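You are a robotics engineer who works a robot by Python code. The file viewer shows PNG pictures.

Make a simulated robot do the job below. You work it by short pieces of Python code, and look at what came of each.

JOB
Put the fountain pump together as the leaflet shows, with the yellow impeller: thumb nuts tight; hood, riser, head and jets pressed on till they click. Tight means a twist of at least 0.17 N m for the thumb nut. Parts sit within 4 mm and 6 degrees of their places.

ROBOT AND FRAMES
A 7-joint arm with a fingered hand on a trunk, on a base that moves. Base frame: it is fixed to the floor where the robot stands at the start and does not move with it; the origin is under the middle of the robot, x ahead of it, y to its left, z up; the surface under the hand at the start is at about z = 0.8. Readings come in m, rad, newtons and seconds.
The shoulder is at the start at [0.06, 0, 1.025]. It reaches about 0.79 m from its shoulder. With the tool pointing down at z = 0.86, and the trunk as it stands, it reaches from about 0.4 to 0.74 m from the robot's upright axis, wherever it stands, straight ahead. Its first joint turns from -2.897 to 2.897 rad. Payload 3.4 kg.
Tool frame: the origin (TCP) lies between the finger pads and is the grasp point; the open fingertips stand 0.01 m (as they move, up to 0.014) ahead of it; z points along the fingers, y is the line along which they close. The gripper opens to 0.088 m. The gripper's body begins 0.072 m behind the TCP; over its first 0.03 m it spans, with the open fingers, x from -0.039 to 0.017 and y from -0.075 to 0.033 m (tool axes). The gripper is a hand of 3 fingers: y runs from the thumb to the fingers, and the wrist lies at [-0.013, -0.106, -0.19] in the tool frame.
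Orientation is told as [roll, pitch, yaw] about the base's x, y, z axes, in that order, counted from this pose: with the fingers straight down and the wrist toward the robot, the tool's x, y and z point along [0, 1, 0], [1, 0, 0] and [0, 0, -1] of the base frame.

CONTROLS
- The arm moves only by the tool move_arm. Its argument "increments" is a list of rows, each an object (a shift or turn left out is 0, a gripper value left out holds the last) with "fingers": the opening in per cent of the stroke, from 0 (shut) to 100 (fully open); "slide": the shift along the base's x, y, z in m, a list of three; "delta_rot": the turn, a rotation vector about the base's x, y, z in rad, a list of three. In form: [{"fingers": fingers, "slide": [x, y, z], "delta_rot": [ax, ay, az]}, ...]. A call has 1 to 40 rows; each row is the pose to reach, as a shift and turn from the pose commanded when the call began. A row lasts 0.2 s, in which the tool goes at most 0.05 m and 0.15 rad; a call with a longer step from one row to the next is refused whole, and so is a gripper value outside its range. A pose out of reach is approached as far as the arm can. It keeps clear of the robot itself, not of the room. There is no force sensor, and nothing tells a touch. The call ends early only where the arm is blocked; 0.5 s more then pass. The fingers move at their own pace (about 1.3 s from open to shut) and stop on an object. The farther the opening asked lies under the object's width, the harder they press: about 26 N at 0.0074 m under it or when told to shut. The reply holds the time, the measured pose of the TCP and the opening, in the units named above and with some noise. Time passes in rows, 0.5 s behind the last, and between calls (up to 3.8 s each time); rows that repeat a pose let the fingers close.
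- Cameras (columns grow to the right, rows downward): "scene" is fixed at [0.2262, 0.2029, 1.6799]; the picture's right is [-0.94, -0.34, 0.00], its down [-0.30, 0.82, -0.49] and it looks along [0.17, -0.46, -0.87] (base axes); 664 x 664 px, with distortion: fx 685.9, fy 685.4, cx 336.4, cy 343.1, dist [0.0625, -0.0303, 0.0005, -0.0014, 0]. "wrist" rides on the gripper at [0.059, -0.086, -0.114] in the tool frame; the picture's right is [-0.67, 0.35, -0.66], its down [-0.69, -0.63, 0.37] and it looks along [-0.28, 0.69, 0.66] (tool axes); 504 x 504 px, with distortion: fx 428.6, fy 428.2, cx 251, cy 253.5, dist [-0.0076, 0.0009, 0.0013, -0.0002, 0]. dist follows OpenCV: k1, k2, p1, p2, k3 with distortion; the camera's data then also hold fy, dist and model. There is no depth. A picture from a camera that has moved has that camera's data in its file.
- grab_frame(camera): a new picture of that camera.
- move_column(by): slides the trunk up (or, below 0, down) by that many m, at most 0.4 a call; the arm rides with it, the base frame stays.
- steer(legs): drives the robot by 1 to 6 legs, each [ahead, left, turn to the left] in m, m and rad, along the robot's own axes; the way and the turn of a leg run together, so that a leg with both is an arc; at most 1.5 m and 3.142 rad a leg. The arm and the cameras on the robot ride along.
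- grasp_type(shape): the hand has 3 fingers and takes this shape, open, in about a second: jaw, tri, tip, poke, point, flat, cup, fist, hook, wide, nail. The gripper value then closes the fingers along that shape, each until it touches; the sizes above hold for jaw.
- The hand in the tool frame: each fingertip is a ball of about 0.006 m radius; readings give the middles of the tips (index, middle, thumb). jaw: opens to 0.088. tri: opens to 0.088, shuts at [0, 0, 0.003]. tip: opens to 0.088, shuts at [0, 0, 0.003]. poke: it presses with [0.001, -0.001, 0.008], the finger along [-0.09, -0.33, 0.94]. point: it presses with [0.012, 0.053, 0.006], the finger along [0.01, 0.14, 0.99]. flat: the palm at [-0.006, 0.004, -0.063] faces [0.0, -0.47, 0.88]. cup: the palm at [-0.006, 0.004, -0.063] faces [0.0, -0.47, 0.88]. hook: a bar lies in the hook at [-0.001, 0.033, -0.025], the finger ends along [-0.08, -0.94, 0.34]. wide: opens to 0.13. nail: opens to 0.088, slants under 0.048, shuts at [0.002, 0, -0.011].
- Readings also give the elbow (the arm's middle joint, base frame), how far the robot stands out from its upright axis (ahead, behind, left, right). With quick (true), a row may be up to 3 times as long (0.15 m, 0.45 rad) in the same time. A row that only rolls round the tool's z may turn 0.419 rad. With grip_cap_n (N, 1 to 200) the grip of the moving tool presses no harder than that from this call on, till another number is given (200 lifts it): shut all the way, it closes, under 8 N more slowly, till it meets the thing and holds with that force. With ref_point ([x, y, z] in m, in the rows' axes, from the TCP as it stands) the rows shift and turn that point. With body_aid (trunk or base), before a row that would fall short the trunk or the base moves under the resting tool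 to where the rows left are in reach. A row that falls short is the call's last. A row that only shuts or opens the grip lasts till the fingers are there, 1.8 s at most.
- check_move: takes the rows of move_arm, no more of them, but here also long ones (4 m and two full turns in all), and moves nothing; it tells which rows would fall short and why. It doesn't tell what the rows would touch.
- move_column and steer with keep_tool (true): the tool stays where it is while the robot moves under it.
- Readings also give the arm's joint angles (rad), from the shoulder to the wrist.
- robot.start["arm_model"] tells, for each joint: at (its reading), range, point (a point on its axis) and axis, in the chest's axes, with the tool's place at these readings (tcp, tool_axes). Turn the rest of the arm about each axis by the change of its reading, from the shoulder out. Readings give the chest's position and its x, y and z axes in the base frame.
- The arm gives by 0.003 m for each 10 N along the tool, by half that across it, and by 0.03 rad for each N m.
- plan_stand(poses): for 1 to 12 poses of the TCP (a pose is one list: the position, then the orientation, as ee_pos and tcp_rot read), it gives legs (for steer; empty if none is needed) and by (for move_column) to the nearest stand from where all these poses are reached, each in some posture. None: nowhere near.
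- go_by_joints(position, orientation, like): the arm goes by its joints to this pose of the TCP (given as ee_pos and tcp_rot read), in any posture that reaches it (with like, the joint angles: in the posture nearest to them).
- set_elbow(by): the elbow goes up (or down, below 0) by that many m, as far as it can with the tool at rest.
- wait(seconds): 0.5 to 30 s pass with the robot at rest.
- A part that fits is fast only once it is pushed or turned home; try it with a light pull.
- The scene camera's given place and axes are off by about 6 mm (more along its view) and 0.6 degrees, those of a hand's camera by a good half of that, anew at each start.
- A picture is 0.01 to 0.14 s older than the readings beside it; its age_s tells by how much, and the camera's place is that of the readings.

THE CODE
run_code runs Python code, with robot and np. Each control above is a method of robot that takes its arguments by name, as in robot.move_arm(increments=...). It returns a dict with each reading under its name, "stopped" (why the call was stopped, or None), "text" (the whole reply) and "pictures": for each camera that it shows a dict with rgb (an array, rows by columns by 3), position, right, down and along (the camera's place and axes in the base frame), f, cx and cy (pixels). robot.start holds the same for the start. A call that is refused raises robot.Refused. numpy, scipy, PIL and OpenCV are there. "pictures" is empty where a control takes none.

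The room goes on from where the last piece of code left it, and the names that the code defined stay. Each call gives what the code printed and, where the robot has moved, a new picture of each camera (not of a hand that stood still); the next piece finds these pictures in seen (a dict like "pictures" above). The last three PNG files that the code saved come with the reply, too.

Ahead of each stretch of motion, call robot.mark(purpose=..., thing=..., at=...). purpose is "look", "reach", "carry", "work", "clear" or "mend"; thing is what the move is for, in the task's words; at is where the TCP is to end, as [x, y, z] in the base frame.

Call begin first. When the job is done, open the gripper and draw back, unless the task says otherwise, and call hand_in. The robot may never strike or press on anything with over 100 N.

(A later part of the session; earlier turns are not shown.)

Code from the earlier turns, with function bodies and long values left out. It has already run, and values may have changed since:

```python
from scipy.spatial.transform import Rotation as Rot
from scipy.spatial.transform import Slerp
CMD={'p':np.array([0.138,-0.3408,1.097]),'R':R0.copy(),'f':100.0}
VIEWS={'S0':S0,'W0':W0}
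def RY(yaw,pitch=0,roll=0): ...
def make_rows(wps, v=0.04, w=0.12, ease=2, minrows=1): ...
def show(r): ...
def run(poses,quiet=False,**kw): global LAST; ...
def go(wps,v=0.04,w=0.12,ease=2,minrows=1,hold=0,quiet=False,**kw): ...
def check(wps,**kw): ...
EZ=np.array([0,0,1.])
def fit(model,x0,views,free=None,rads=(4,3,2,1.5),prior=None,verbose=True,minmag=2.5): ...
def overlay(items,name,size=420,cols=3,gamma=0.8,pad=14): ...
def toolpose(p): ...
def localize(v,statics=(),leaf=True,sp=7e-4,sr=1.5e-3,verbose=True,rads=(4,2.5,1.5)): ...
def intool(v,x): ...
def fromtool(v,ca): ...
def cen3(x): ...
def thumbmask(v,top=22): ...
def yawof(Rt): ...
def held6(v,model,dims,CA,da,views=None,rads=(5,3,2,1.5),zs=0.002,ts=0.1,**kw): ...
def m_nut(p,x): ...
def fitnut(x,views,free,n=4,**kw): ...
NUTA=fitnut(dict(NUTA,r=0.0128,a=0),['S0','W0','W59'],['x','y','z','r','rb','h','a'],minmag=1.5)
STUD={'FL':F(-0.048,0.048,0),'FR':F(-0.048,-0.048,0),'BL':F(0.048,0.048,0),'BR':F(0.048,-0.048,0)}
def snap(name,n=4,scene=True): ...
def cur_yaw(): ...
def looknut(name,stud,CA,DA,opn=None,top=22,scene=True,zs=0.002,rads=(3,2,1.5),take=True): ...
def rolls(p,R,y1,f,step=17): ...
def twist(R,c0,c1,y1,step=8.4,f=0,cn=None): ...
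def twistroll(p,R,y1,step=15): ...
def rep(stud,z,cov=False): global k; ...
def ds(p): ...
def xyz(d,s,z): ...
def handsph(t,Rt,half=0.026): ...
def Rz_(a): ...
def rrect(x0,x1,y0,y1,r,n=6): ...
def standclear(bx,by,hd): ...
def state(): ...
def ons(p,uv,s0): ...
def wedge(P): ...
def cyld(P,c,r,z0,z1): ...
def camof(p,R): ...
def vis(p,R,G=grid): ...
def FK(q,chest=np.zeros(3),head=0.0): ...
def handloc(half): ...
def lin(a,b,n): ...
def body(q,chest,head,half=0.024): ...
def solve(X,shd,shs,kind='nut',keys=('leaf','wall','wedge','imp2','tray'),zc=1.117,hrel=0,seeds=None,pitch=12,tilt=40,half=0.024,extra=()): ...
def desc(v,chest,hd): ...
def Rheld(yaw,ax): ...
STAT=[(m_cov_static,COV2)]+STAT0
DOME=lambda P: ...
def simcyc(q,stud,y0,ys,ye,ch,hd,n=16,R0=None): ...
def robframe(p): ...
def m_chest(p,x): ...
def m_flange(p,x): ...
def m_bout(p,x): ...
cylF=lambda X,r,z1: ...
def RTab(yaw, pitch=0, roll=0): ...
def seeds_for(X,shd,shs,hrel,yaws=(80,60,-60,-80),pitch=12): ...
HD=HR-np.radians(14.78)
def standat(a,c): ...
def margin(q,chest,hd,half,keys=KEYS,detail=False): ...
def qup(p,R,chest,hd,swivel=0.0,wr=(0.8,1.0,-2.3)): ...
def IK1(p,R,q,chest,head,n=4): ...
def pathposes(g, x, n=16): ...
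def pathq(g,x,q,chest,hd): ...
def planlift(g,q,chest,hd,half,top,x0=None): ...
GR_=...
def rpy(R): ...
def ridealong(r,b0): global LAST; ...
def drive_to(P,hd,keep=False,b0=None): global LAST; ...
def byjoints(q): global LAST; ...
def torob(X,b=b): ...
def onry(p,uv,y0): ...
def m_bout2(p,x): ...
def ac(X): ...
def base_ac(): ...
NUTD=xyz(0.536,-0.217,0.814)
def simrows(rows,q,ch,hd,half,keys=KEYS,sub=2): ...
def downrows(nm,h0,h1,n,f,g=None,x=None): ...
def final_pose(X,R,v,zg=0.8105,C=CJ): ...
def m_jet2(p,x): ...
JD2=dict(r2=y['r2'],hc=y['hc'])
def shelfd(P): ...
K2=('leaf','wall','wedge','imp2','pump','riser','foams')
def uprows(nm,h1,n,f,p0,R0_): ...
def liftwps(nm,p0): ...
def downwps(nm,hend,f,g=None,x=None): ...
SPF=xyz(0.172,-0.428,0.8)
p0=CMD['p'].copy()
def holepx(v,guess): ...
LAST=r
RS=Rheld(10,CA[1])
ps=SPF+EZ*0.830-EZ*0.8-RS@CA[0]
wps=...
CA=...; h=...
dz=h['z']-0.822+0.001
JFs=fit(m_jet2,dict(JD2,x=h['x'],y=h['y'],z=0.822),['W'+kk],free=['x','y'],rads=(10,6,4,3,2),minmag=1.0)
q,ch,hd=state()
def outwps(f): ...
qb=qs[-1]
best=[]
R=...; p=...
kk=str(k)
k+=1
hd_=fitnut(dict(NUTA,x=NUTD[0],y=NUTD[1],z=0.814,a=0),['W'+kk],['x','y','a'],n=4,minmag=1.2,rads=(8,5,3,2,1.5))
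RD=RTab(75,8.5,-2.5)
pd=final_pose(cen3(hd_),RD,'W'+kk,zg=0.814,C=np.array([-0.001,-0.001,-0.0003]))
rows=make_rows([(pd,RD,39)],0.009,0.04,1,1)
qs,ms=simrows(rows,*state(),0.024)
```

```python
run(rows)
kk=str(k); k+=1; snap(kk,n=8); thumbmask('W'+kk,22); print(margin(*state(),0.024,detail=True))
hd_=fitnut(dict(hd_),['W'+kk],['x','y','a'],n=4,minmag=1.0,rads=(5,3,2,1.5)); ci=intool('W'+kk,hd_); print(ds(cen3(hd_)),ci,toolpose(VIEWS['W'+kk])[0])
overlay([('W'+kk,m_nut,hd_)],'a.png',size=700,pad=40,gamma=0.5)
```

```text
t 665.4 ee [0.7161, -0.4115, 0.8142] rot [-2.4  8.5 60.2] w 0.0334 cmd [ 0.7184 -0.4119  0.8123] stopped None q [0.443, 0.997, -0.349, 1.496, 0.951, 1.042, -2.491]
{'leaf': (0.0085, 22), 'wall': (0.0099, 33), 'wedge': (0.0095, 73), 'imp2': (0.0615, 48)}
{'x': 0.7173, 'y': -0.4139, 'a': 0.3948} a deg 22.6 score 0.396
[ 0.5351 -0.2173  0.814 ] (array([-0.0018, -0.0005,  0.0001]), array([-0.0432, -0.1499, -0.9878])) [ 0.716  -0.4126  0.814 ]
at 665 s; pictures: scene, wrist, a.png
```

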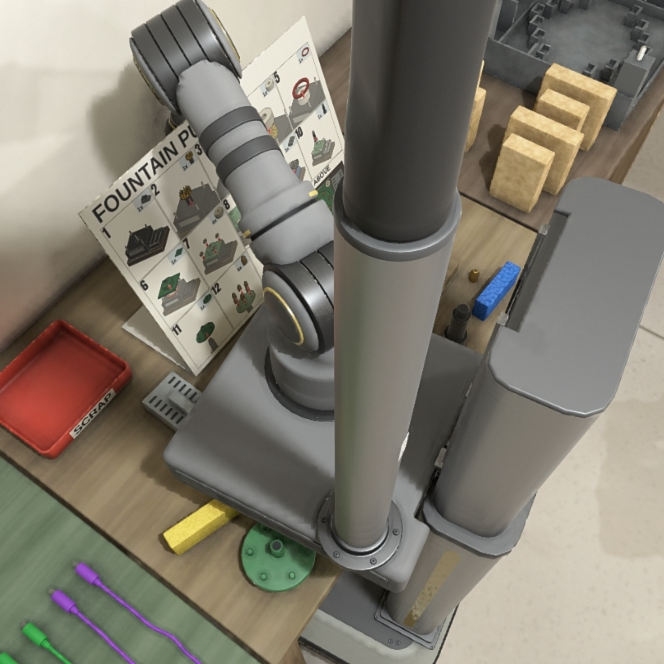

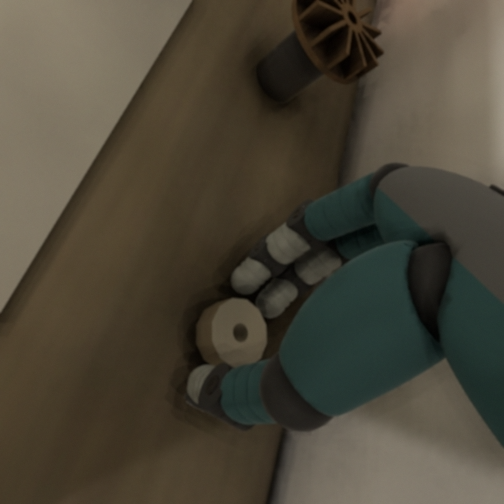

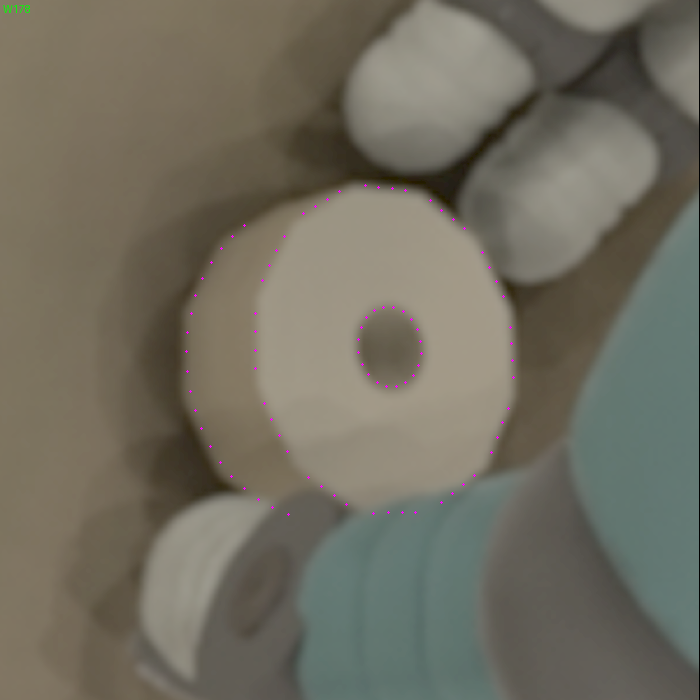

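```python
p=CMD['p']; R=CMD['R']
r=run([(p-EZ*0.0012,R,35),(p-EZ*0.0022,R,0),(p-EZ*0.0022,R,0),(p-EZ*0.0022,R,0)],grip_cap_n=10); print(r['fingertips'])
kk=str(k); k+=1; snap(kk,n=8); thumbmask('W'+kk,22)
h=fitnut(dict(hd_,tx=0,ty=0),['W'+kk],['x','y','z','a','tx','ty'],n=4,minmag=1.0,rads=(6,4,3,2,1.5),prior={'z':(0.8142,0.0002)}); CA=intool('W'+kk,h); t,Rt=toolpose(VIEWS['W'+kk]); DA=h['a']-yawof(Rt); print('in tool',CA,t)
overlay([('W'+kk,m_nut,h)],'a.png',size=700,pad=40,gamma=0.5)
```

```text
t 666.7 ee [0.7183, -0.4114, 0.8116] rot [-2.5  8.3 60.1] w 0.0238 cmd [ 0.7184 -0.4119  0.8101] stopped None q [0.447, 1.007, -0.344, 1.484, 0.955, 1.047, -2.489]
[[0.0051, 0.0171, 0.0032], [-0.0097, 0.0159, 0.0019], [0.0002, -0.0144, 0.0003]]
{'x': 0.7186, 'y': -0.4115, 'z': 0.8152, 'a': 0.4172, 'tx': 0.0356, 'ty': 0.0362} a deg 23.9 score 0.342
in tool (array([-0.0005, -0.0001, -0.0038]), array([-0.0562, -0.0952, -0.9939])) [ 0.7181 -0.4117  0.8114]
at 667 s; pictures: scene, wrist, a.png
```

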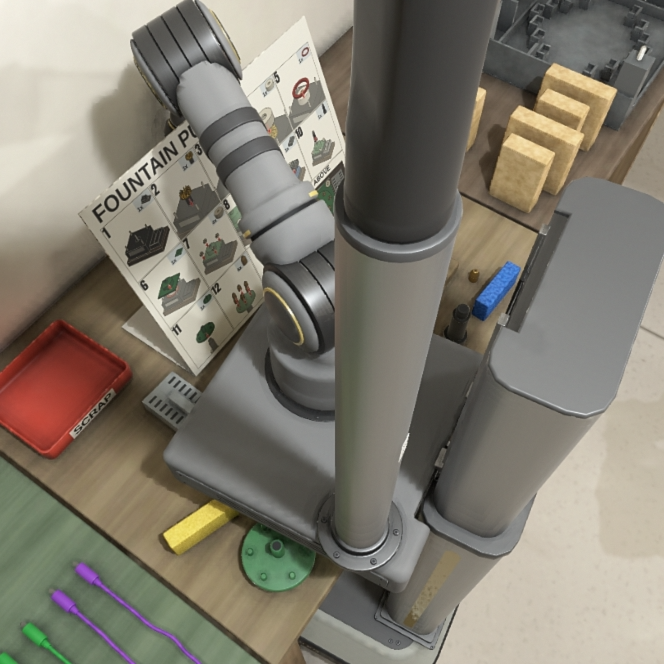

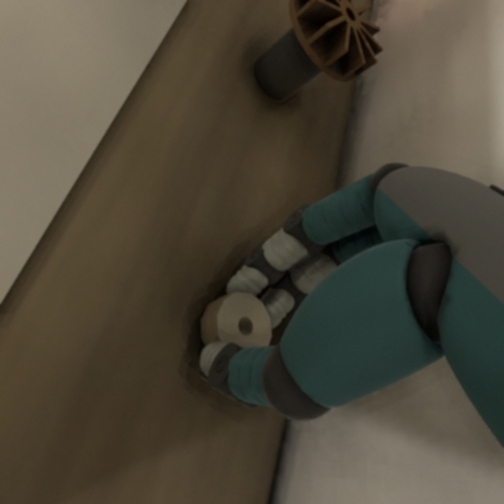

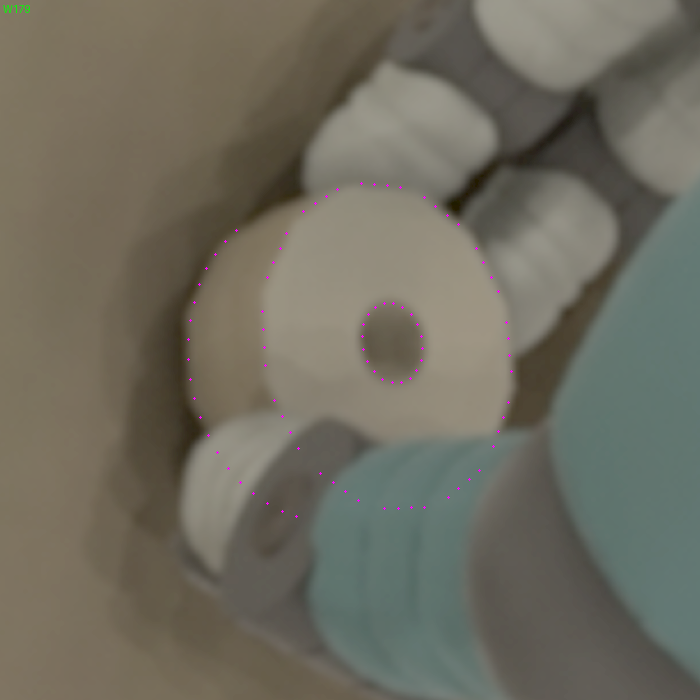

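```python
robot.mark(purpose='carry',thing='fourth thumb nut',at=[float(a) for a in STUD['FR']+EZ*0.904])
p0=CMD['p'].copy(); R0_=CMD['R']; g=GR_['D']
rows=make_rows([(p0+EZ*0.02,RTab(79,11,-5),0)],0.009,0.05,1,1); qs,ms=simrows(rows,*state(),0.016); print(ms); run(rows)
kk=str(k); k+=1; snap(kk,n=8); thumbmask('W'+kk,22); print(LAST['fingertips'])
h,CA2,DA=held6('W'+kk,m_nut,NUTA,CA,DA,['W'+kk],rads=(5,4,3,2,1.5),minmag=1.0,zs=0.002,ts=0.1)
overlay([('W'+kk,m_nut,h)],'a.png',size=700,pad=40,gamma=0.5)
wps=liftwps('D',p0); rows=make_rows(wps,0.026,0.12,2,1); qs,ms=simrows(rows,*state(),0.016,K2); print(ms,np.round(qs[-1],2))
if np.linalg.norm(CA2[0]-CA[0])<0.003 and min(ms)>8:
    CA=CA2; run(rows); kk=str(k); k+=1; snap(kk,n=6); thumbmask('W'+kk,22); h,CA,DA=held6('W'+kk,m_nut,NUTA,CA,DA,['W'+kk],rads=(4,3,2,1.5),minmag=1.0,zs=0.002,ts=0.1)
```

```text
[9, 9, 10, 10]
t 667.9 ee [0.7185, -0.4103, 0.8297] rot [-4.9 11.  64.2] w 0.0232 cmd [ 0.7184 -0.4119  0.8301] stopped None q [0.396, 0.935, -0.382, 1.55, 0.935, 1.028, -2.557]
[[0.0067, 0.0158, 0.0033], [-0.0097, 0.0159, 0.0019], [0.0002, -0.0144, 0.0003]]
{'x': (0.718, 0.0002), 'y': (-0.411, 0.0001), 'z': (0.833, 0.0003), 'tx': (-0.0074, 0.0053), 'ty': (0.1341, 0.0097), 'a': (0.5079, 0.023)} n 63 med 0.25
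in tool (array([-0.0001, -0.    , -0.0037]), array([-0.0219, -0.0749, -0.9969])) da deg -35.19
[10, 12, 14, 13, 13, 12, 12, 12, 13, 15, 18, 22, 24, 26] [ 0.3   0.44 -0.57  1.33  0.66  1.67 -2.23]
t 671.2 ee [0.6955, -0.4059, 1.1251] rot [-4.5  9.5 69.6] w 0.0224 cmd [ 0.6985 -0.4065  1.124 ] stopped None q [0.328, 0.436, -0.539, 1.326, 0.649, 1.667, -2.225]
{'x': (0.6979, 0.0005), 'y': (-0.4056, 0.0003), 'z': (1.1248, 0.0007), 'tx': (-0.0498, 0.0086), 'ty': (0.0992, 0.0119), 'a': (0.5294, 0.032)} n 60 med 0.33
in tool (array([-0.0012,  0.0026, -0.0002]), array([ 0.0036, -0.0903, -0.9959])) da deg -39.31
at 671 s; pictures: scene, wrist, a.png
```

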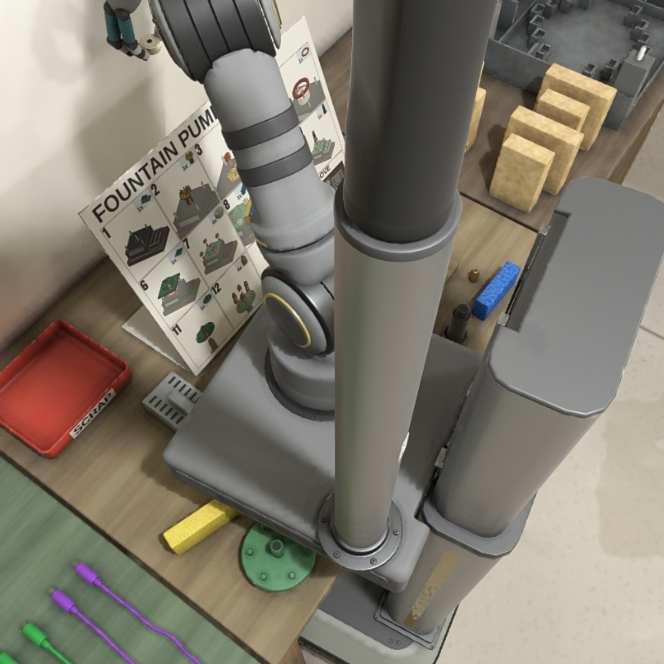

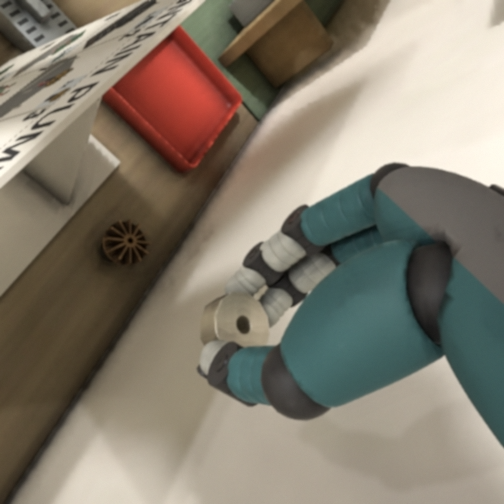

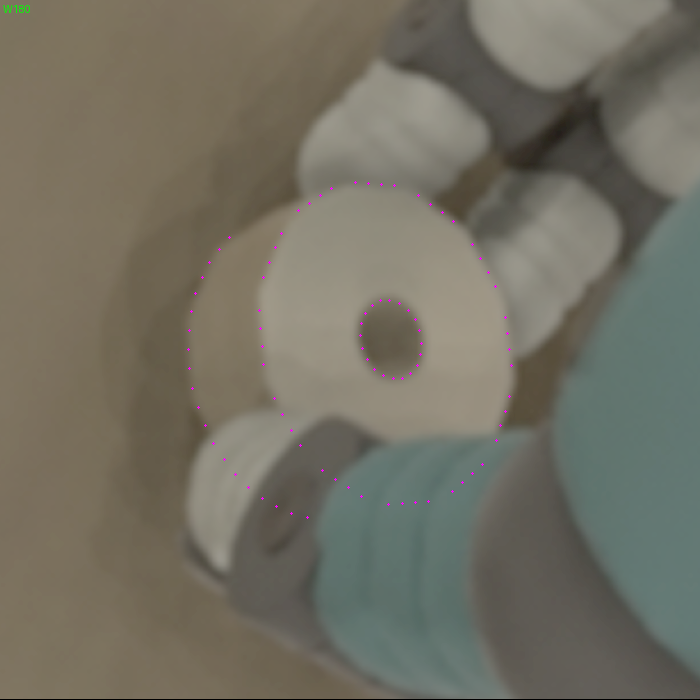

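```python
CA=CA2
r=drive_to(standat(-0.015,-0.062),HD); a_,c_,h_=base_ac()
if not r['stopped'] and -0.072<c_<-0.054:
    r=drive_to(standat(-0.105,-0.064),HD); a_,c_,h_=base_ac()
    if not r['stopped'] and c_<-0.053:
        r=drive_to(standat(-0.26,-0.072),HD); a_,c_,h_=base_ac()
        if not r['stopped'] and a_<-0.245:
            r=robot.move_column(by=-0.09); LAST=r; CMD['p']=CMD['p']-EZ*0.09; print(r['text'])
kk=str(k); k+=1; snap(kk,n=6); thumbmask('W'+kk,22); localize('W'+kk,STAT,sp=2e-3,sr=4e-3)
h,CA,DA=held6('W'+kk,m_nut,NUTA,CA,DA,['W'+kk,'S'+kk],rads=(4,3,2,1.5),minmag=1.2,zs=0.002,ts=0.1)
overlay([('W'+kk,m_nut,h),('S'+kk,m_nut,h)],'a.png',size=600,pad=30)
```

```text
base [0.2334, -0.126, -0.111] a -0.0148 c -0.0609 hrel 8.42 dt 1.3 stopped None stands out [0.456, 0.279, 0.281, 0.351]
base [0.1454, -0.1199, -0.119] a -0.1029 c -0.0652 hrel 7.96 dt 1.4 stopped None stands out [0.456, 0.272, 0.28, 0.351]
base [-0.0082, -0.1072, -0.116] a -0.2569 c -0.0707 hrel 8.13 dt 1.7 stopped None stands out [0.456, 0.273, 0.279, 0.351]
t: 677.1
ee_pos: [0.3771, -0.3743, 1.036]
tcp_rot: [-0.079, 0.165, 1.216]
gripper_width: 0.022
shape: jaw
fingertips: [[0.0049, 0.0174, 0.0032], [-0.0093, 0.0161, 0.0031], [0.0001, -0.0139, 0.0014]]
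joint angles: [0.325, 0.435, -0.546, 1.326, 0.651, 1.67, -2.225]
elbow: [0.1654, -0.1869, 1.2479]
trunk travel left (down, up): [-0.498, 0.092]
robot x, y, heading: [-0.0081, -0.1072, -0.118]
stands out: [0.456, 0.273, 0.279, 0.351]
chest position: [-0.008, -0.1074, 1.0241]
chest axes: [[0.9935, -0.1141, 0.0002], [0.1141, 0.9935, -0.0001], [-0.0002, 0.0002, 1.0]]
W182 leaf 8 edges 575 med 0.36 corr [-0.5  0.2  1.1 -0.7  0.7 -0.4] sd [0.15 0.1  0.06] tool [ 0.3768 -0.3744  1.0349] tool-cmd mm [-4.9 -4.3  0.9] deg [-0.07  0.05 -0.28]
{'x': (0.3778, 0.0001), 'y': (-0.373, 0.0001), 'z': (1.0362, 0.0001), 'tx': (-0.049, 0.006), 'ty': (0.1128, 0.0088), 'a': (0.5175, 0.0297)} n 137 med 0.3
in tool (array([-0.0006,  0.0014, -0.0014]), array([ 0.0079, -0.0767, -0.997 ])) da deg -40.11
at 677 s; pictures: scene, wrist, a.png
```

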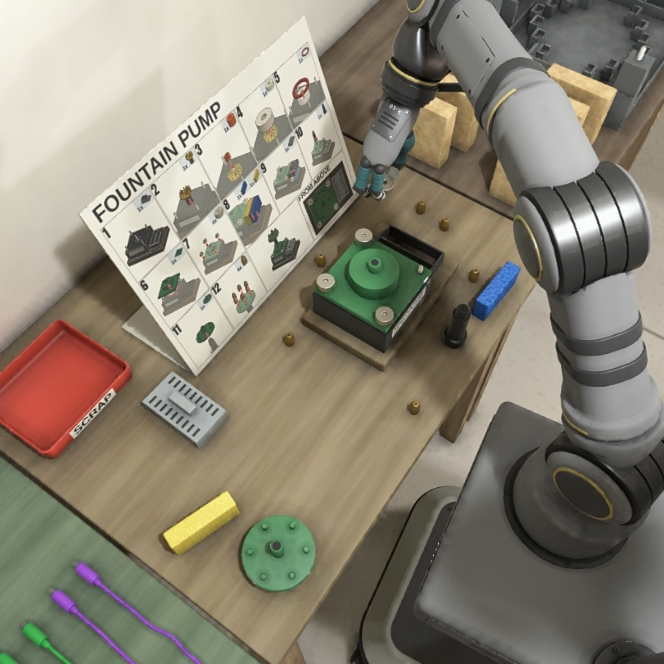

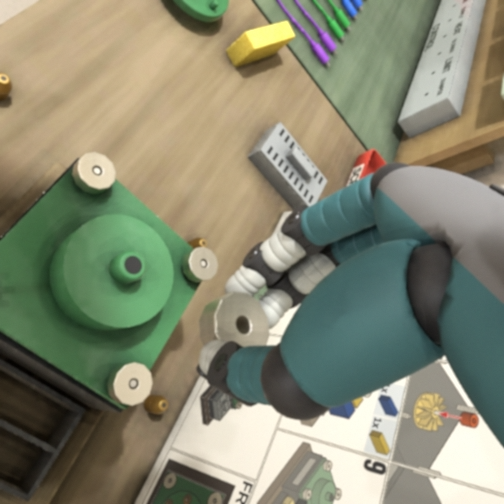

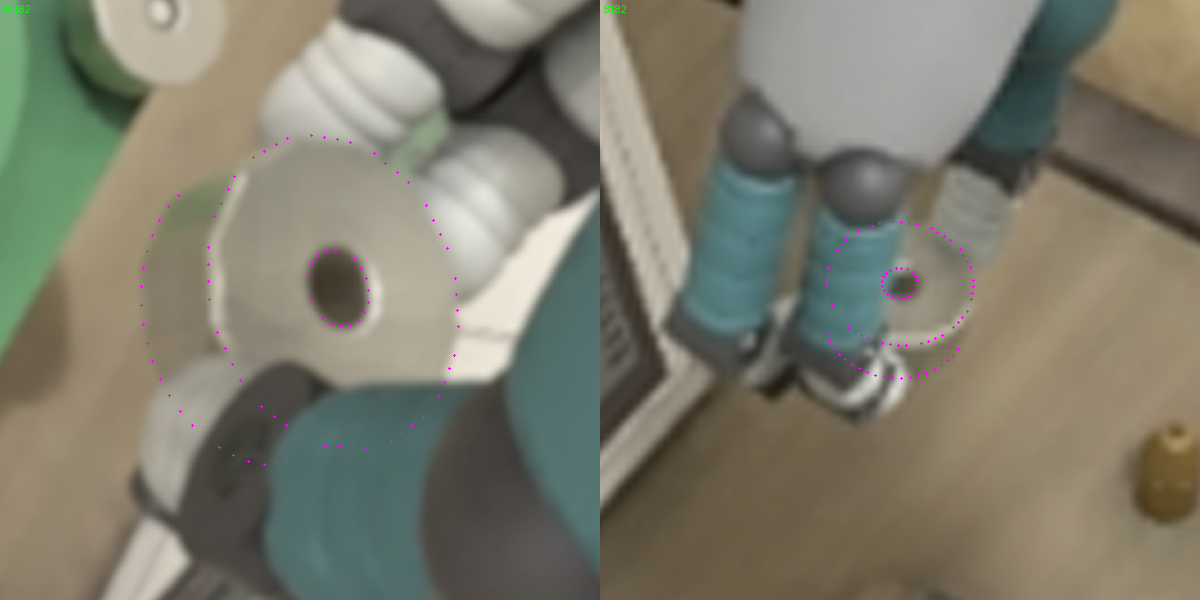

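```python
t,Rt=toolpose(VIEWS['W182']); CMD['p']=t-np.array([-0.0005,0,0.0005]); CMD['R']=Rt
for y in (-2,-7,-12,-105,-110,-115):
    print(y,[round(float((DOME(np.array([c for c,r in S_]))-np.array([r for c,r in S_])).min()),4) for S_ in [handsph(STUD['FR']+EZ*0.8995,RY(y),hf) for hf in (0.015,0.0235)]],end='; ')
R1=Rheld(-18,CA[1]); p1=STUD['FR']+EZ*0.9192-R1@CA[0]
wps=[(np.array([0.335,-0.375,0.99]),Rheld(20,CA[1]),0),(p1+EZ*0.025,Rheld(-14,CA[1]),0),(p1,R1,0)]
q,ch,hd=state(); rows=make_rows(wps,0.03,0.13,2,1); qs,ms=simrows(rows,q,ch,hd,0.016,('leaf','riser','foams')); print(); print(ms,np.round(qs[-1],2))
simcyc(qs[-1],'FR',-18,-10,-110,ch,hd,R0=R1,n=6); r=check(wps)
```

```text
-2 [0.001, -0.0014]; -7 [0.0023, 0.0002]; -12 [0.0038, 0.002]; -105 [0.0113, 0.0087]; -110 [0.0096, 0.0064]; -115 [0.008, 0.0043]; 
[177, 178, 172, 163, 154, 144, 134, 124, 114, 104, 92, 80, 67, 54, 48] [ 0.16 -0.04 -0.66  2.29  0.67  0.51 -1.16]
0 start [ 0.19  0.04 -0.71  2.31  1.02  0.58 -1.66] end [ 0.97  0.16  0.64  2.19 -0.93  0.99  2.06] max step [0.35 0.06 0.39 0.06 0.54 0.13 0.7 ] min|q6| 0.15 elbow [ 0.08 -0.15  1.28] [ 0.1  -0.17  1.28]
1 start [ 0.2   0.04 -0.7   2.31  1.02  0.58 -1.66] end [ 0.98  0.16  0.65  2.19 -0.94  0.99  2.06] max step [0.35 0.06 0.39 0.06 0.54 0.13 0.7 ] min|q6| 0.14 elbow [ 0.08 -0.15  1.28] [ 0.1  -0.17  1.28]
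5 start [ 0.23  0.04 -0.67  2.31  1.02  0.58 -1.66] end [ 1.    0.17  0.67  2.19 -0.94  0.99  2.07] max step [0.34 0.06 0.39 0.06 0.54 0.13 0.7 ] min|q6| 0.14 elbow [ 0.08 -0.15  1.28] [ 0.1  -0.17  1.28]
every row is in reach
fingertips at the last pose, as now bent (base frame): [[0.327, -0.364, 0.914], [0.322, -0.377, 0.914], [0.297, -0.358, 0.918]]
at 677 s; pictures: scene, wrist
```

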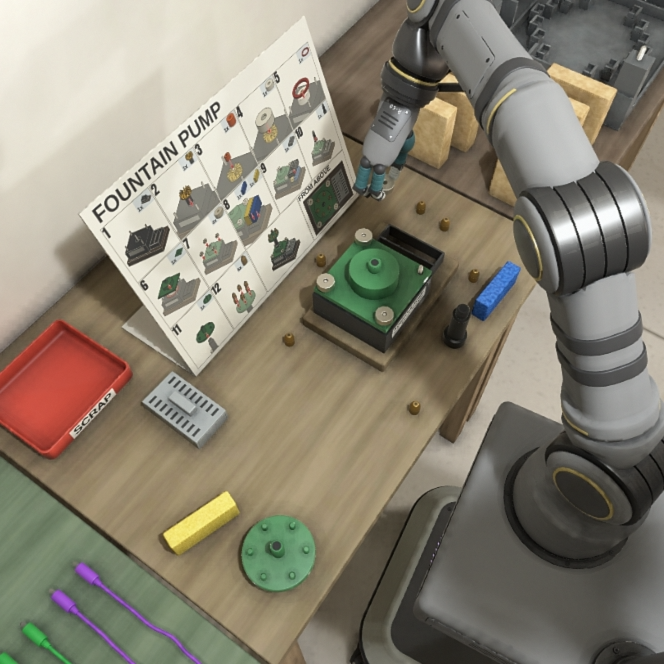

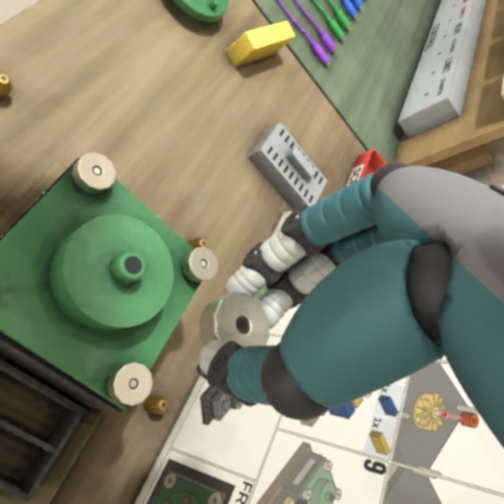

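```python
def evalstand(dx,dy,dz):
    ch2=ch+np.array([dx,dy,dz]); sh=np.array([dx,dy,dz]); sv=dict(CMD); CMD['p']=sv['p']+sh
    w=[(np.array([0.335,-0.375,max(0.975,0.99+dz)]),Rheld(20,CA[1]),0),(p1+EZ*0.025,Rheld(-14,CA[1]),0),(p1,R1,0)]
    rows=make_rows(w,0.03,0.13,2,1); CMD.update(sv); qs,ms=simrows(rows,q,ch2,hd,0.016,('leaf',)); a=qs[-1]; pm=STUD['FR']+EZ*0.902; Q=[]
    for y in list(np.linspace(-18,-13,2))+list(np.linspace(-13,-115,21)): a=IK1(pm,RY(y),a,ch2,hd,6); Q.append(a)
    Q=np.array(Q[2:]); print((dx,dy,dz),'travel',np.round(np.abs(np.diff(Q,axis=0)).sum(0),1),'maxstep',round(np.abs(np.diff(Q,axis=0)).max(),2),'min q6',round(np.abs(Q[:,5]).min(),2),'start',np.round(Q[0],2),'end',np.round(Q[-1],2))
for o in [(0,0,0),(0,0,-0.05),(0,0,-0.1),(-0.05,0,0),(-0.08,0.02,0),(-0.05,0,-0.05),(-0.04,0.06,-0.05),(-0.06,0.03,-0.06)]: evalstand(*o)
```

```text
(0, 0, 0) travel [1.  0.4 1.3 0.4 2.1 1.3 3.7] maxstep 0.47 min q6 0.14 start [ 0.17  0.02 -0.72  2.33  1.02  0.53 -1.61] end [ 0.93  0.19  0.61  2.15 -0.91  1.05  2.12]
(0, 0, -0.05) travel [0.9 0.4 1.3 0.4 1.4 1.  3.2] maxstep 0.24 min q6 0.34 start [ 0.13 -0.14 -0.72  2.27  0.64  0.59 -1.23] end [ 0.96  0.07  0.63  2.09 -0.78  1.12  1.95]
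(0, 0, -0.1) travel [0.7 0.4 1.2 0.4 1.1 0.9 2.8] maxstep 0.18 min q6 0.52 start [ 0.16 -0.24 -0.65  2.17  0.43  0.7  -0.99] end [ 0.9  -0.02  0.54  2.   -0.68  1.22  1.79]
(-0.05, 0, 0) travel [1.1 0.7 0.8 0.4 1.8 1.1 3. ] maxstep 0.47 min q6 0.16 start [ 0.13  0.14 -0.64  2.21  1.08  0.52 -1.52] end [-0.74  0.72 -1.27  1.95  0.05  0.86  1.44]
(-0.08, 0.02, 0) travel [1.  1.  0.9 0.5 0.6 1.2 2.5] maxstep 0.21 min q6 0.24 start [ 0.14  0.28 -0.63  2.06  1.12  0.57 -1.49] end [-0.69  1.2  -1.52  1.78  0.68  1.05  1.01]
(-0.05, 0, -0.05) travel [0.3 0.4 0.6 0.4 1.6 1.  3.1] maxstep 0.29 min q6 0.33 start [ 0.04  0.01 -0.71  2.15  0.74  0.57 -1.19] end [ 0.15  0.22 -0.15  1.89 -0.68  1.15  1.91]
(-0.04, 0.06, -0.05) travel [0.9 0.7 0.6 0.4 1.5 1.  2.7] maxstep 0.27 min q6 0.35 start [ 0.19  0.21 -0.75  1.97  0.93  0.75 -1.41] end [-0.53  0.62 -1.24  1.8  -0.05  0.92  1.33]
(-0.06, 0.03, -0.06) travel [0.4 0.5 0.1 0.4 1.7 1.  2.9] maxstep 0.28 min q6 0.38 start [ 0.08  0.13 -0.74  2.01  0.82  0.67 -1.25] end [-0.28  0.36 -0.75  1.77 -0.46  1.07  1.68]
at 677 s; pictures: none, as the robot has not moved
```

```python
pa=p1+EZ*0.115
wps=[(pa,R1,0)]; rows=make_rows(wps,0.03,0.13,2,1); qs,ms=simrows(rows,*state(),0.016,('leaf','riser')); print(np.round(qs[-1],2))
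run(rows,grip_cap_n=12)
r=robot.move_column(by=-0.10); LAST=r; CMD['p']=CMD['p']-EZ*0.10; show(r)
kk=str(k); k+=1
h,CA,DA,e=looknut(kk,'FR',CA,DA,opn=['FR'])
overlay([('W'+kk,m_nut,h),('S'+kk,m_nut,h)],'a.png',size=600,pad=30)
```

```text
[ 0.23 -0.24 -0.53  2.06  0.25  0.82 -0.71]
t 680.4 ee [0.308, -0.3619, 1.0343] rot [  0.5   4.4 -17.9] w 0.0205 cmd [ 0.3109 -0.3644  1.0329] stopped None q [0.264, -0.234, -0.501, 2.063, 0.265, 0.822, -0.714]
t 682.3 ee [0.3104, -0.3624, 0.935] rot [  0.3   4.4 -17.9] w 0.0206 cmd [ 0.3109 -0.3644  0.9329] stopped None q [0.244, -0.237, -0.517, 2.061, 0.255, 0.82, -0.707]
W183 leaf 78 edges 246 med 0.35 corr [ 0.1 -0.2 -0.2 -0.8  0.   1.6] sd [0.09 0.08 0.07] tool [ 0.31   -0.3642  0.9344] tool-cmd mm [-0.9  0.2  1.5] deg [-0.22  0.19  0.12]
{'x': (0.3111, 0.0001), 'y': (-0.3661, 0.0001), 'z': (0.9349, 0.0002), 'tx': (-0.0416, 0.0102), 'ty': (-0.047, 0.0066), 'a': (-0.9034, 0.0234)} n 143 med 0.26
in tool (array([-0.0015,  0.0015, -0.0006]), array([-0.0542, -0.1036, -0.9931])) da deg -33.87
top err mm [-1.09 -0.72] z 0.9349 | bottom err mm [-0.51 -0.07] z 0.9209 tilt deg [-2.4 -2.7]
nut angle -51.8 tips [[0.0051, 0.0158, 0.0023], [-0.0096, 0.0143, 0.0026], [-0.0002, -0.0136, 0.0022]]
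at 682 s; pictures: scene, wrist, a.png
```

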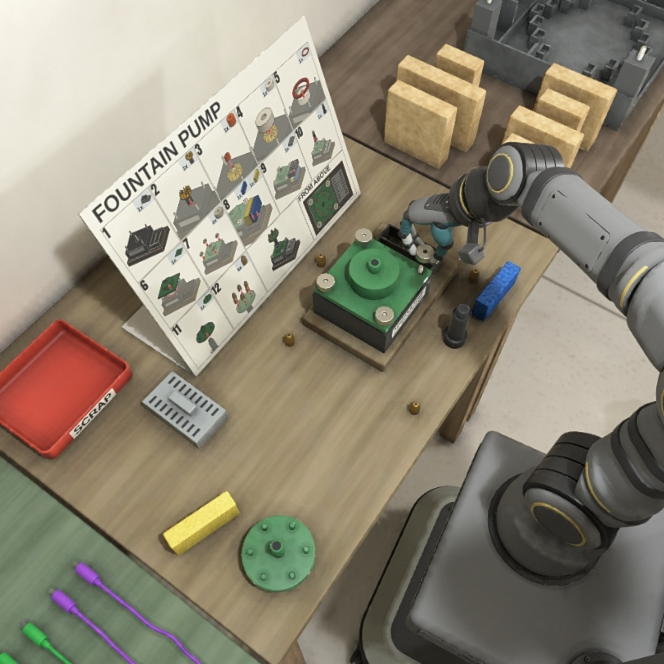

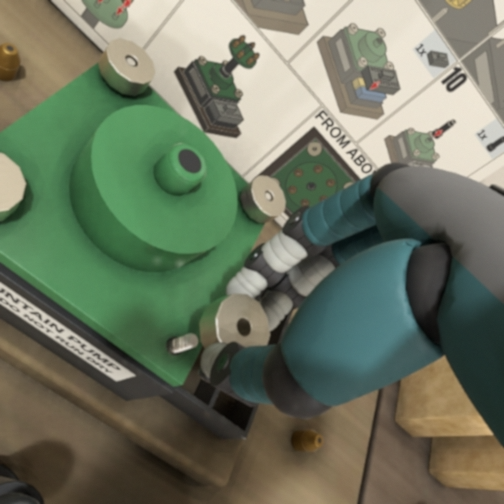

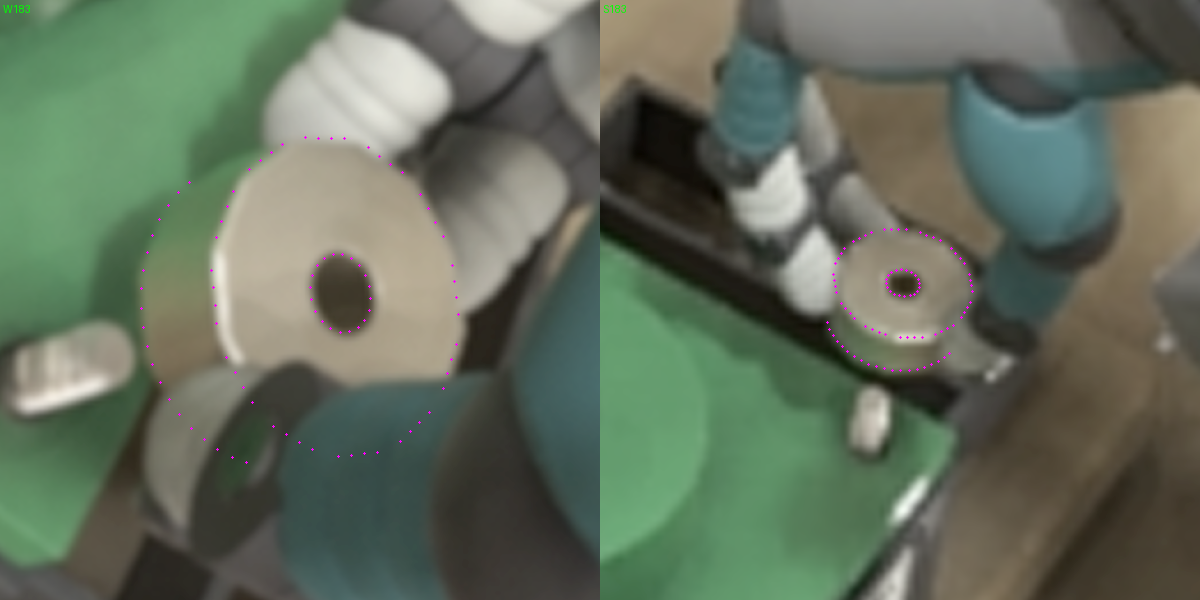

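```python
ax=np.array([-0.032,-0.094,-1.0]); ax/=np.linalg.norm(ax); CA=(CA[0],ax)
t,Rt=toolpose(VIEWS['W183']); R2=Rheld(-18,ax); dR=R2@Rt.T
p2=CMD['p']+(STUD['FR']+EZ*0.9178-R2@CA[0]-t)+EZ*0.0008
go([(p2,dR@CMD['R'],0)],v=0.008)
kk=str(k); k+=1
h,CA,DA,e=looknut(kk,'FR',CA,DA,opn=['FR'])
overlay([('W'+kk,m_nut,h),('S'+kk,m_nut,h)],'a.png',size=600,pad=30)
```

```text
t 683.5 ee [0.3085, -0.3639, 0.917] rot [ -1.5   5.4 -18.2] w 0.0201 cmd [ 0.312  -0.3637  0.9166] stopped None q [0.246, -0.227, -0.503, 2.105, 0.229, 0.763, -0.7]
W184 leaf 60 edges 232 med 0.4 corr [-1.  -0.5 -0.3 -2.  -1.3 -0.6] sd [0.08 0.07 0.07] tool [ 0.3098 -0.364   0.9177] tool-cmd mm [-2.2 -0.3  1.1] deg [ 0.05 -0.    0.16]
{'x': (0.311, 0.0001), 'y': (-0.3654, 0.0001), 'z': (0.9181, 0.0002), 'tx': (-0.0031, 0.0045), 'ty': (0.0146, 0.0056), 'a': (-0.9216, 0.025)} n 140 med 0.26
in tool (array([-0.001 ,  0.0015, -0.0005]), array([-0.0134, -0.0991, -0.995 ])) da deg -34.79
top err mm [-1.2   0.01] z 0.9181 | bottom err mm [-1.15 -0.19] z 0.9041 tilt deg [-0.2  0.8]
nut angle -52.8 tips [[0.0046, 0.0171, 0.003], [-0.0107, 0.015, 0.0022], [-0.0002, -0.0136, 0.0022]]
at 684 s; pictures: scene, wrist, a.png
```

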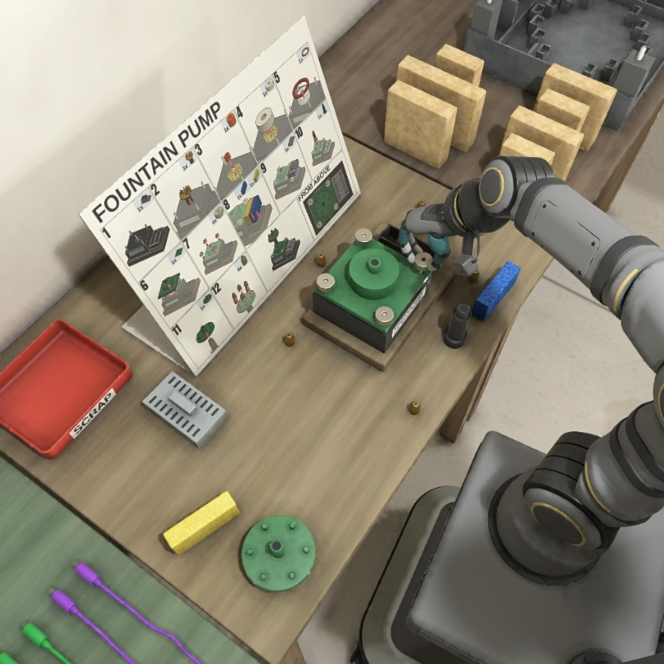

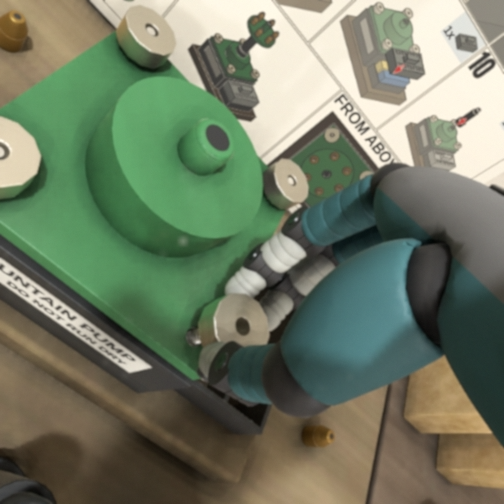

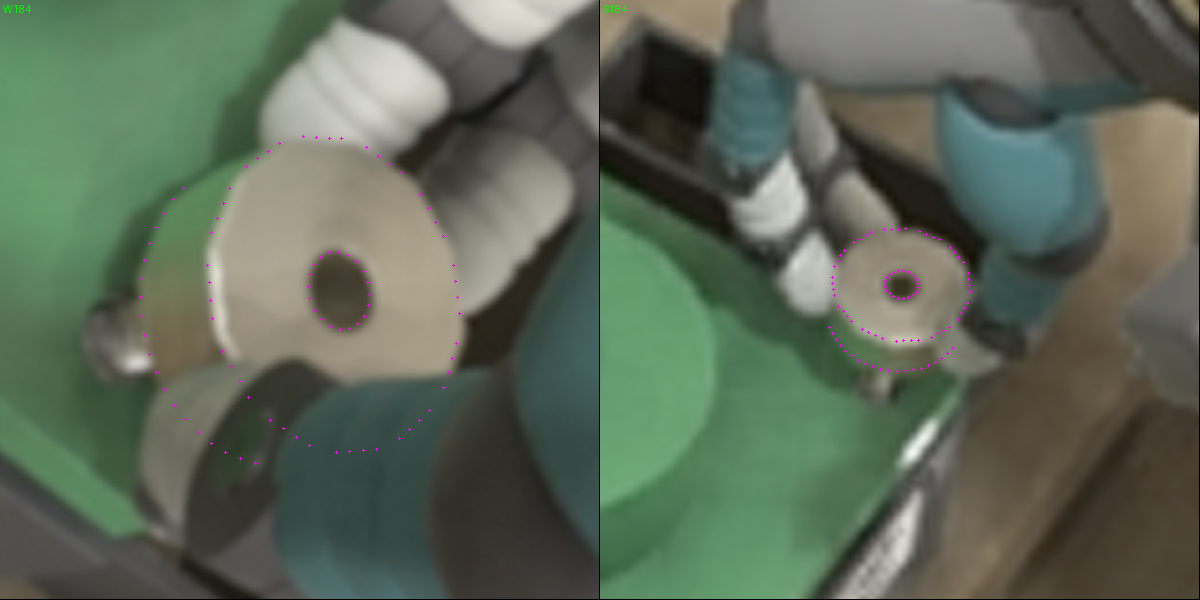

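```python
c0=CMD['p']+CMD['R']@CA[0]+np.array([0.0012,0.0002,0]); R=CMD['R']
poses=[(c0-EZ*dz-R@CA[0],R,0) for dz in (0.0005,0.0015,0.003,0.0045)]+twist(R,c0-EZ*0.0045,c0-EZ*0.0075,cur_yaw()-9,step=5,cn=CA[0])
run(poses)
kk=str(k); k+=1
h,CA,DA,e=looknut(kk,'FR',CA,DA,opn=None)
overlay([('W'+kk,m_nut,h),('S'+kk,m_nut,h)],'a.png',size=600,pad=30)
```

```text
t 685.3 ee [0.309, -0.3633, 0.9099] rot [ -1.5   5.2 -26.9] w 0.0179 cmd [ 0.3135 -0.3633  0.9091] stopped None q [0.297, -0.236, -0.414, 2.147, 0.122, 0.686, -0.454]
W185 leaf 42 edges 164 med 0.4 corr [-0.3 -1.4  0.6 -0.5  0.2  1. ] sd [0.08 0.07 0.07] tool [ 0.3123 -0.364   0.9101] tool-cmd mm [-1.1 -0.6  1. ] deg [-0.04  0.02  0.32]
{'x': (0.3134, 0.0001), 'y': (-0.3656, 0.0002), 'z': (0.9104, 0.0003), 'tx': (0.0002, 0.0047), 'ty': (0.0156, 0.0042), 'a': (-1.158, 0.0342)} n 134 med 0.28
in tool (array([-0.0009,  0.0016, -0.0004]), array([-0.014 , -0.0982, -0.9951])) da deg -39.48
top err mm [ 1.23 -0.14] z 0.9104 | bottom err mm [ 1.23 -0.36] z 0.8964 tilt deg [0.  0.9]
nut angle -66.3 tips [[0.0046, 0.0171, 0.003], [-0.0107, 0.015, 0.0022], [-0.0002, -0.0136, 0.0022]]
at 685 s; pictures: scene, wrist, a.png
```

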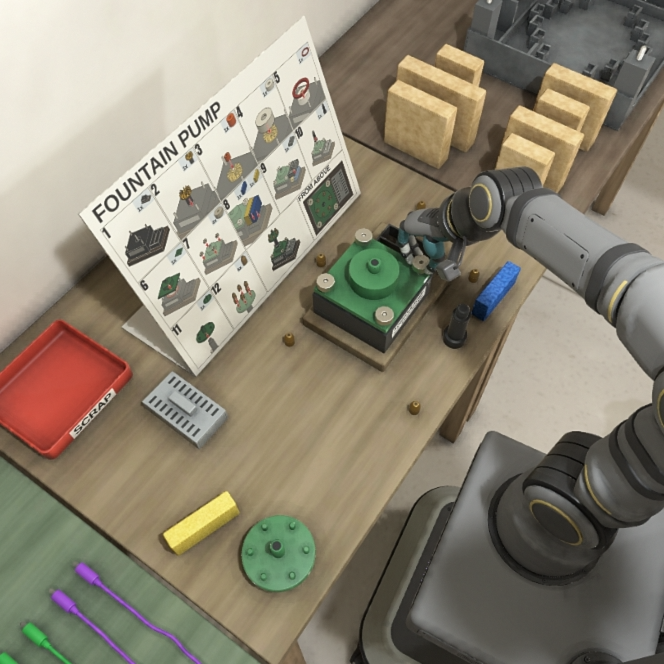

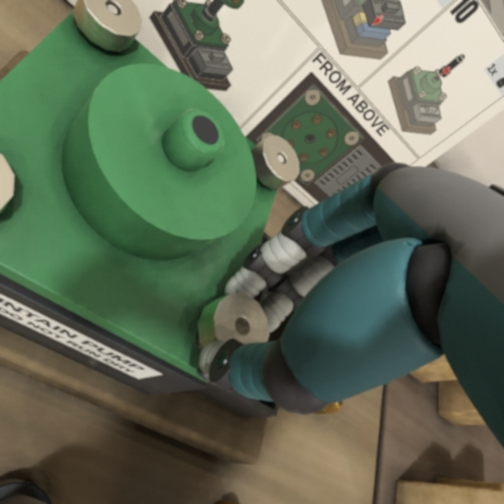

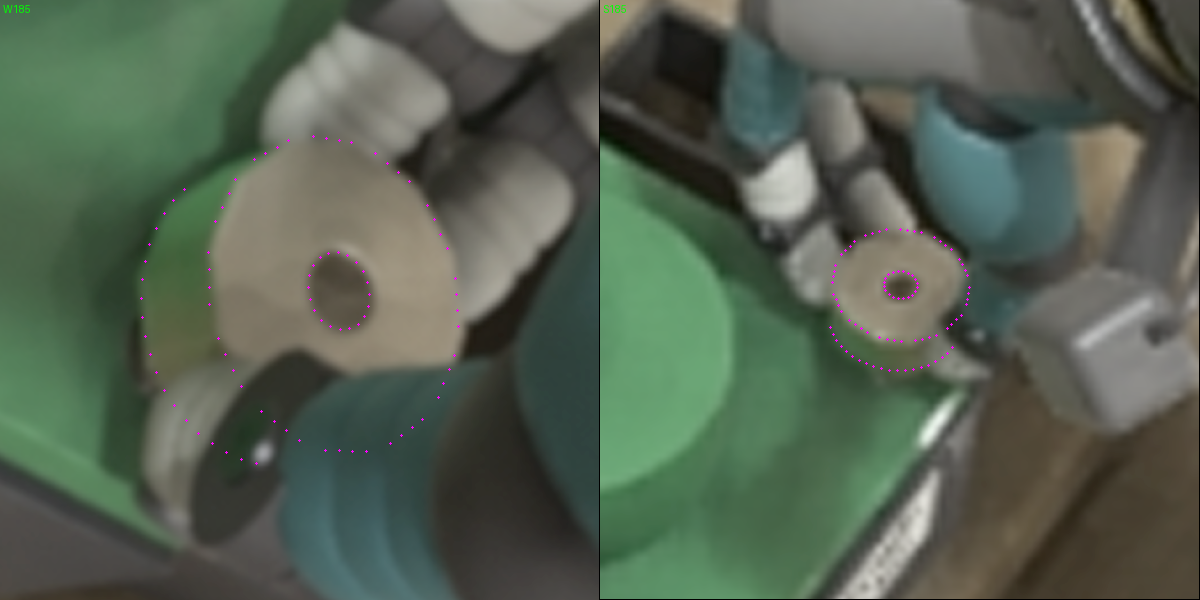

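```python
robot.mark(purpose='work',thing='fourth thumb nut (front right)',at=[0.312,-0.364,0.900])
c0=CMD['p']+CMD['R']@CA[0]; R=CMD['R']; c1=c0+np.array([-0.0009,0.0001,-0.0058])
first=[((c0*(1-s)+c1*s)-R@CA[0],R,0) for s in (0.35,0.7,1.0)]+twist(R,c1,c1-EZ*0.0003,-112,step=8,cn=CA[0])
qs,ms=simrows(first,*state(),0.016,('leaf','riser')); print(np.round(np.abs(np.diff(qs,axis=0)).max(0),2),min(a[5] for a in qs))
run(first); h=rep('FR',0.9056)
if h['z']<0.9066:
    z=0.9056; OFFD=np.array([-0.001,-0.0003,0.0005]); pm=STUD['FR']+EZ*(z-0.0022)-OFFD; p=CMD['p']; R=CMD['R']
    sl=Slerp([0,1],Rot.from_matrix([R,RY(-100)]))
    poses=[(p,R,40)]+[(p*(1-s)+pm*s,sl(s).as_matrix(),40) for s in (0.5,1.0)]+rolls(pm,RY(-100),-13,40,step=18); R=poses[-1][1]
    poses+=[(pm,R,40),(pm,R,0),(pm,R,0)]+twistroll(pm,R,-115)
    r=run(poses,grip_cap_n=14); h=rep('FR',z-0.0003)
```

```text
[0.06 0.04 0.09 0.05 0.12 0.08 0.24] 0.634917685963516
t 688.7 ee [0.3122, -0.3628, 0.9035] rot [  -1.3    4.9 -112. ] w 0.0178 cmd [ 0.3151 -0.3636  0.903 ] stopped None q [0.586, -0.012, 0.185, 1.962, -0.6, 1.203, 1.655]
{'z': 0.9052, 'a': 0.1134} a deg 6.5 score 0.395
   186 t 688.7 defl -0.8 tip x [  4.6 -10.7  -0.2] y [ 17.1  15.  -13.6] tool-cmd [-1.2 -0.7  1.2] yaw lag 0.21 in tool [-1.2  1.5 -1.1]
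t 694.9 ee [0.3108, -0.3628, 0.9025] rot [   0.    -0.2 -115.2] w 0.0182 cmd [ 0.3132 -0.3651  0.9029] stopped None q [0.651, -0.009, 0.298, 1.993, -0.695, 1.229, 1.808]
{'z': 0.9051, 'a': 0.0919} a deg 5.3 score 0.577
   187 t 694.9 defl 0.8 tip x [ 5.1 -9.2 -0.8] y [ 15.   12.7 -15.2] tool-cmd [-1.  -0.1 -0.4] yaw lag -0.04 in tool [ 0.1  0.2 -2.6]
at 695 s; pictures: scene, wrist
```

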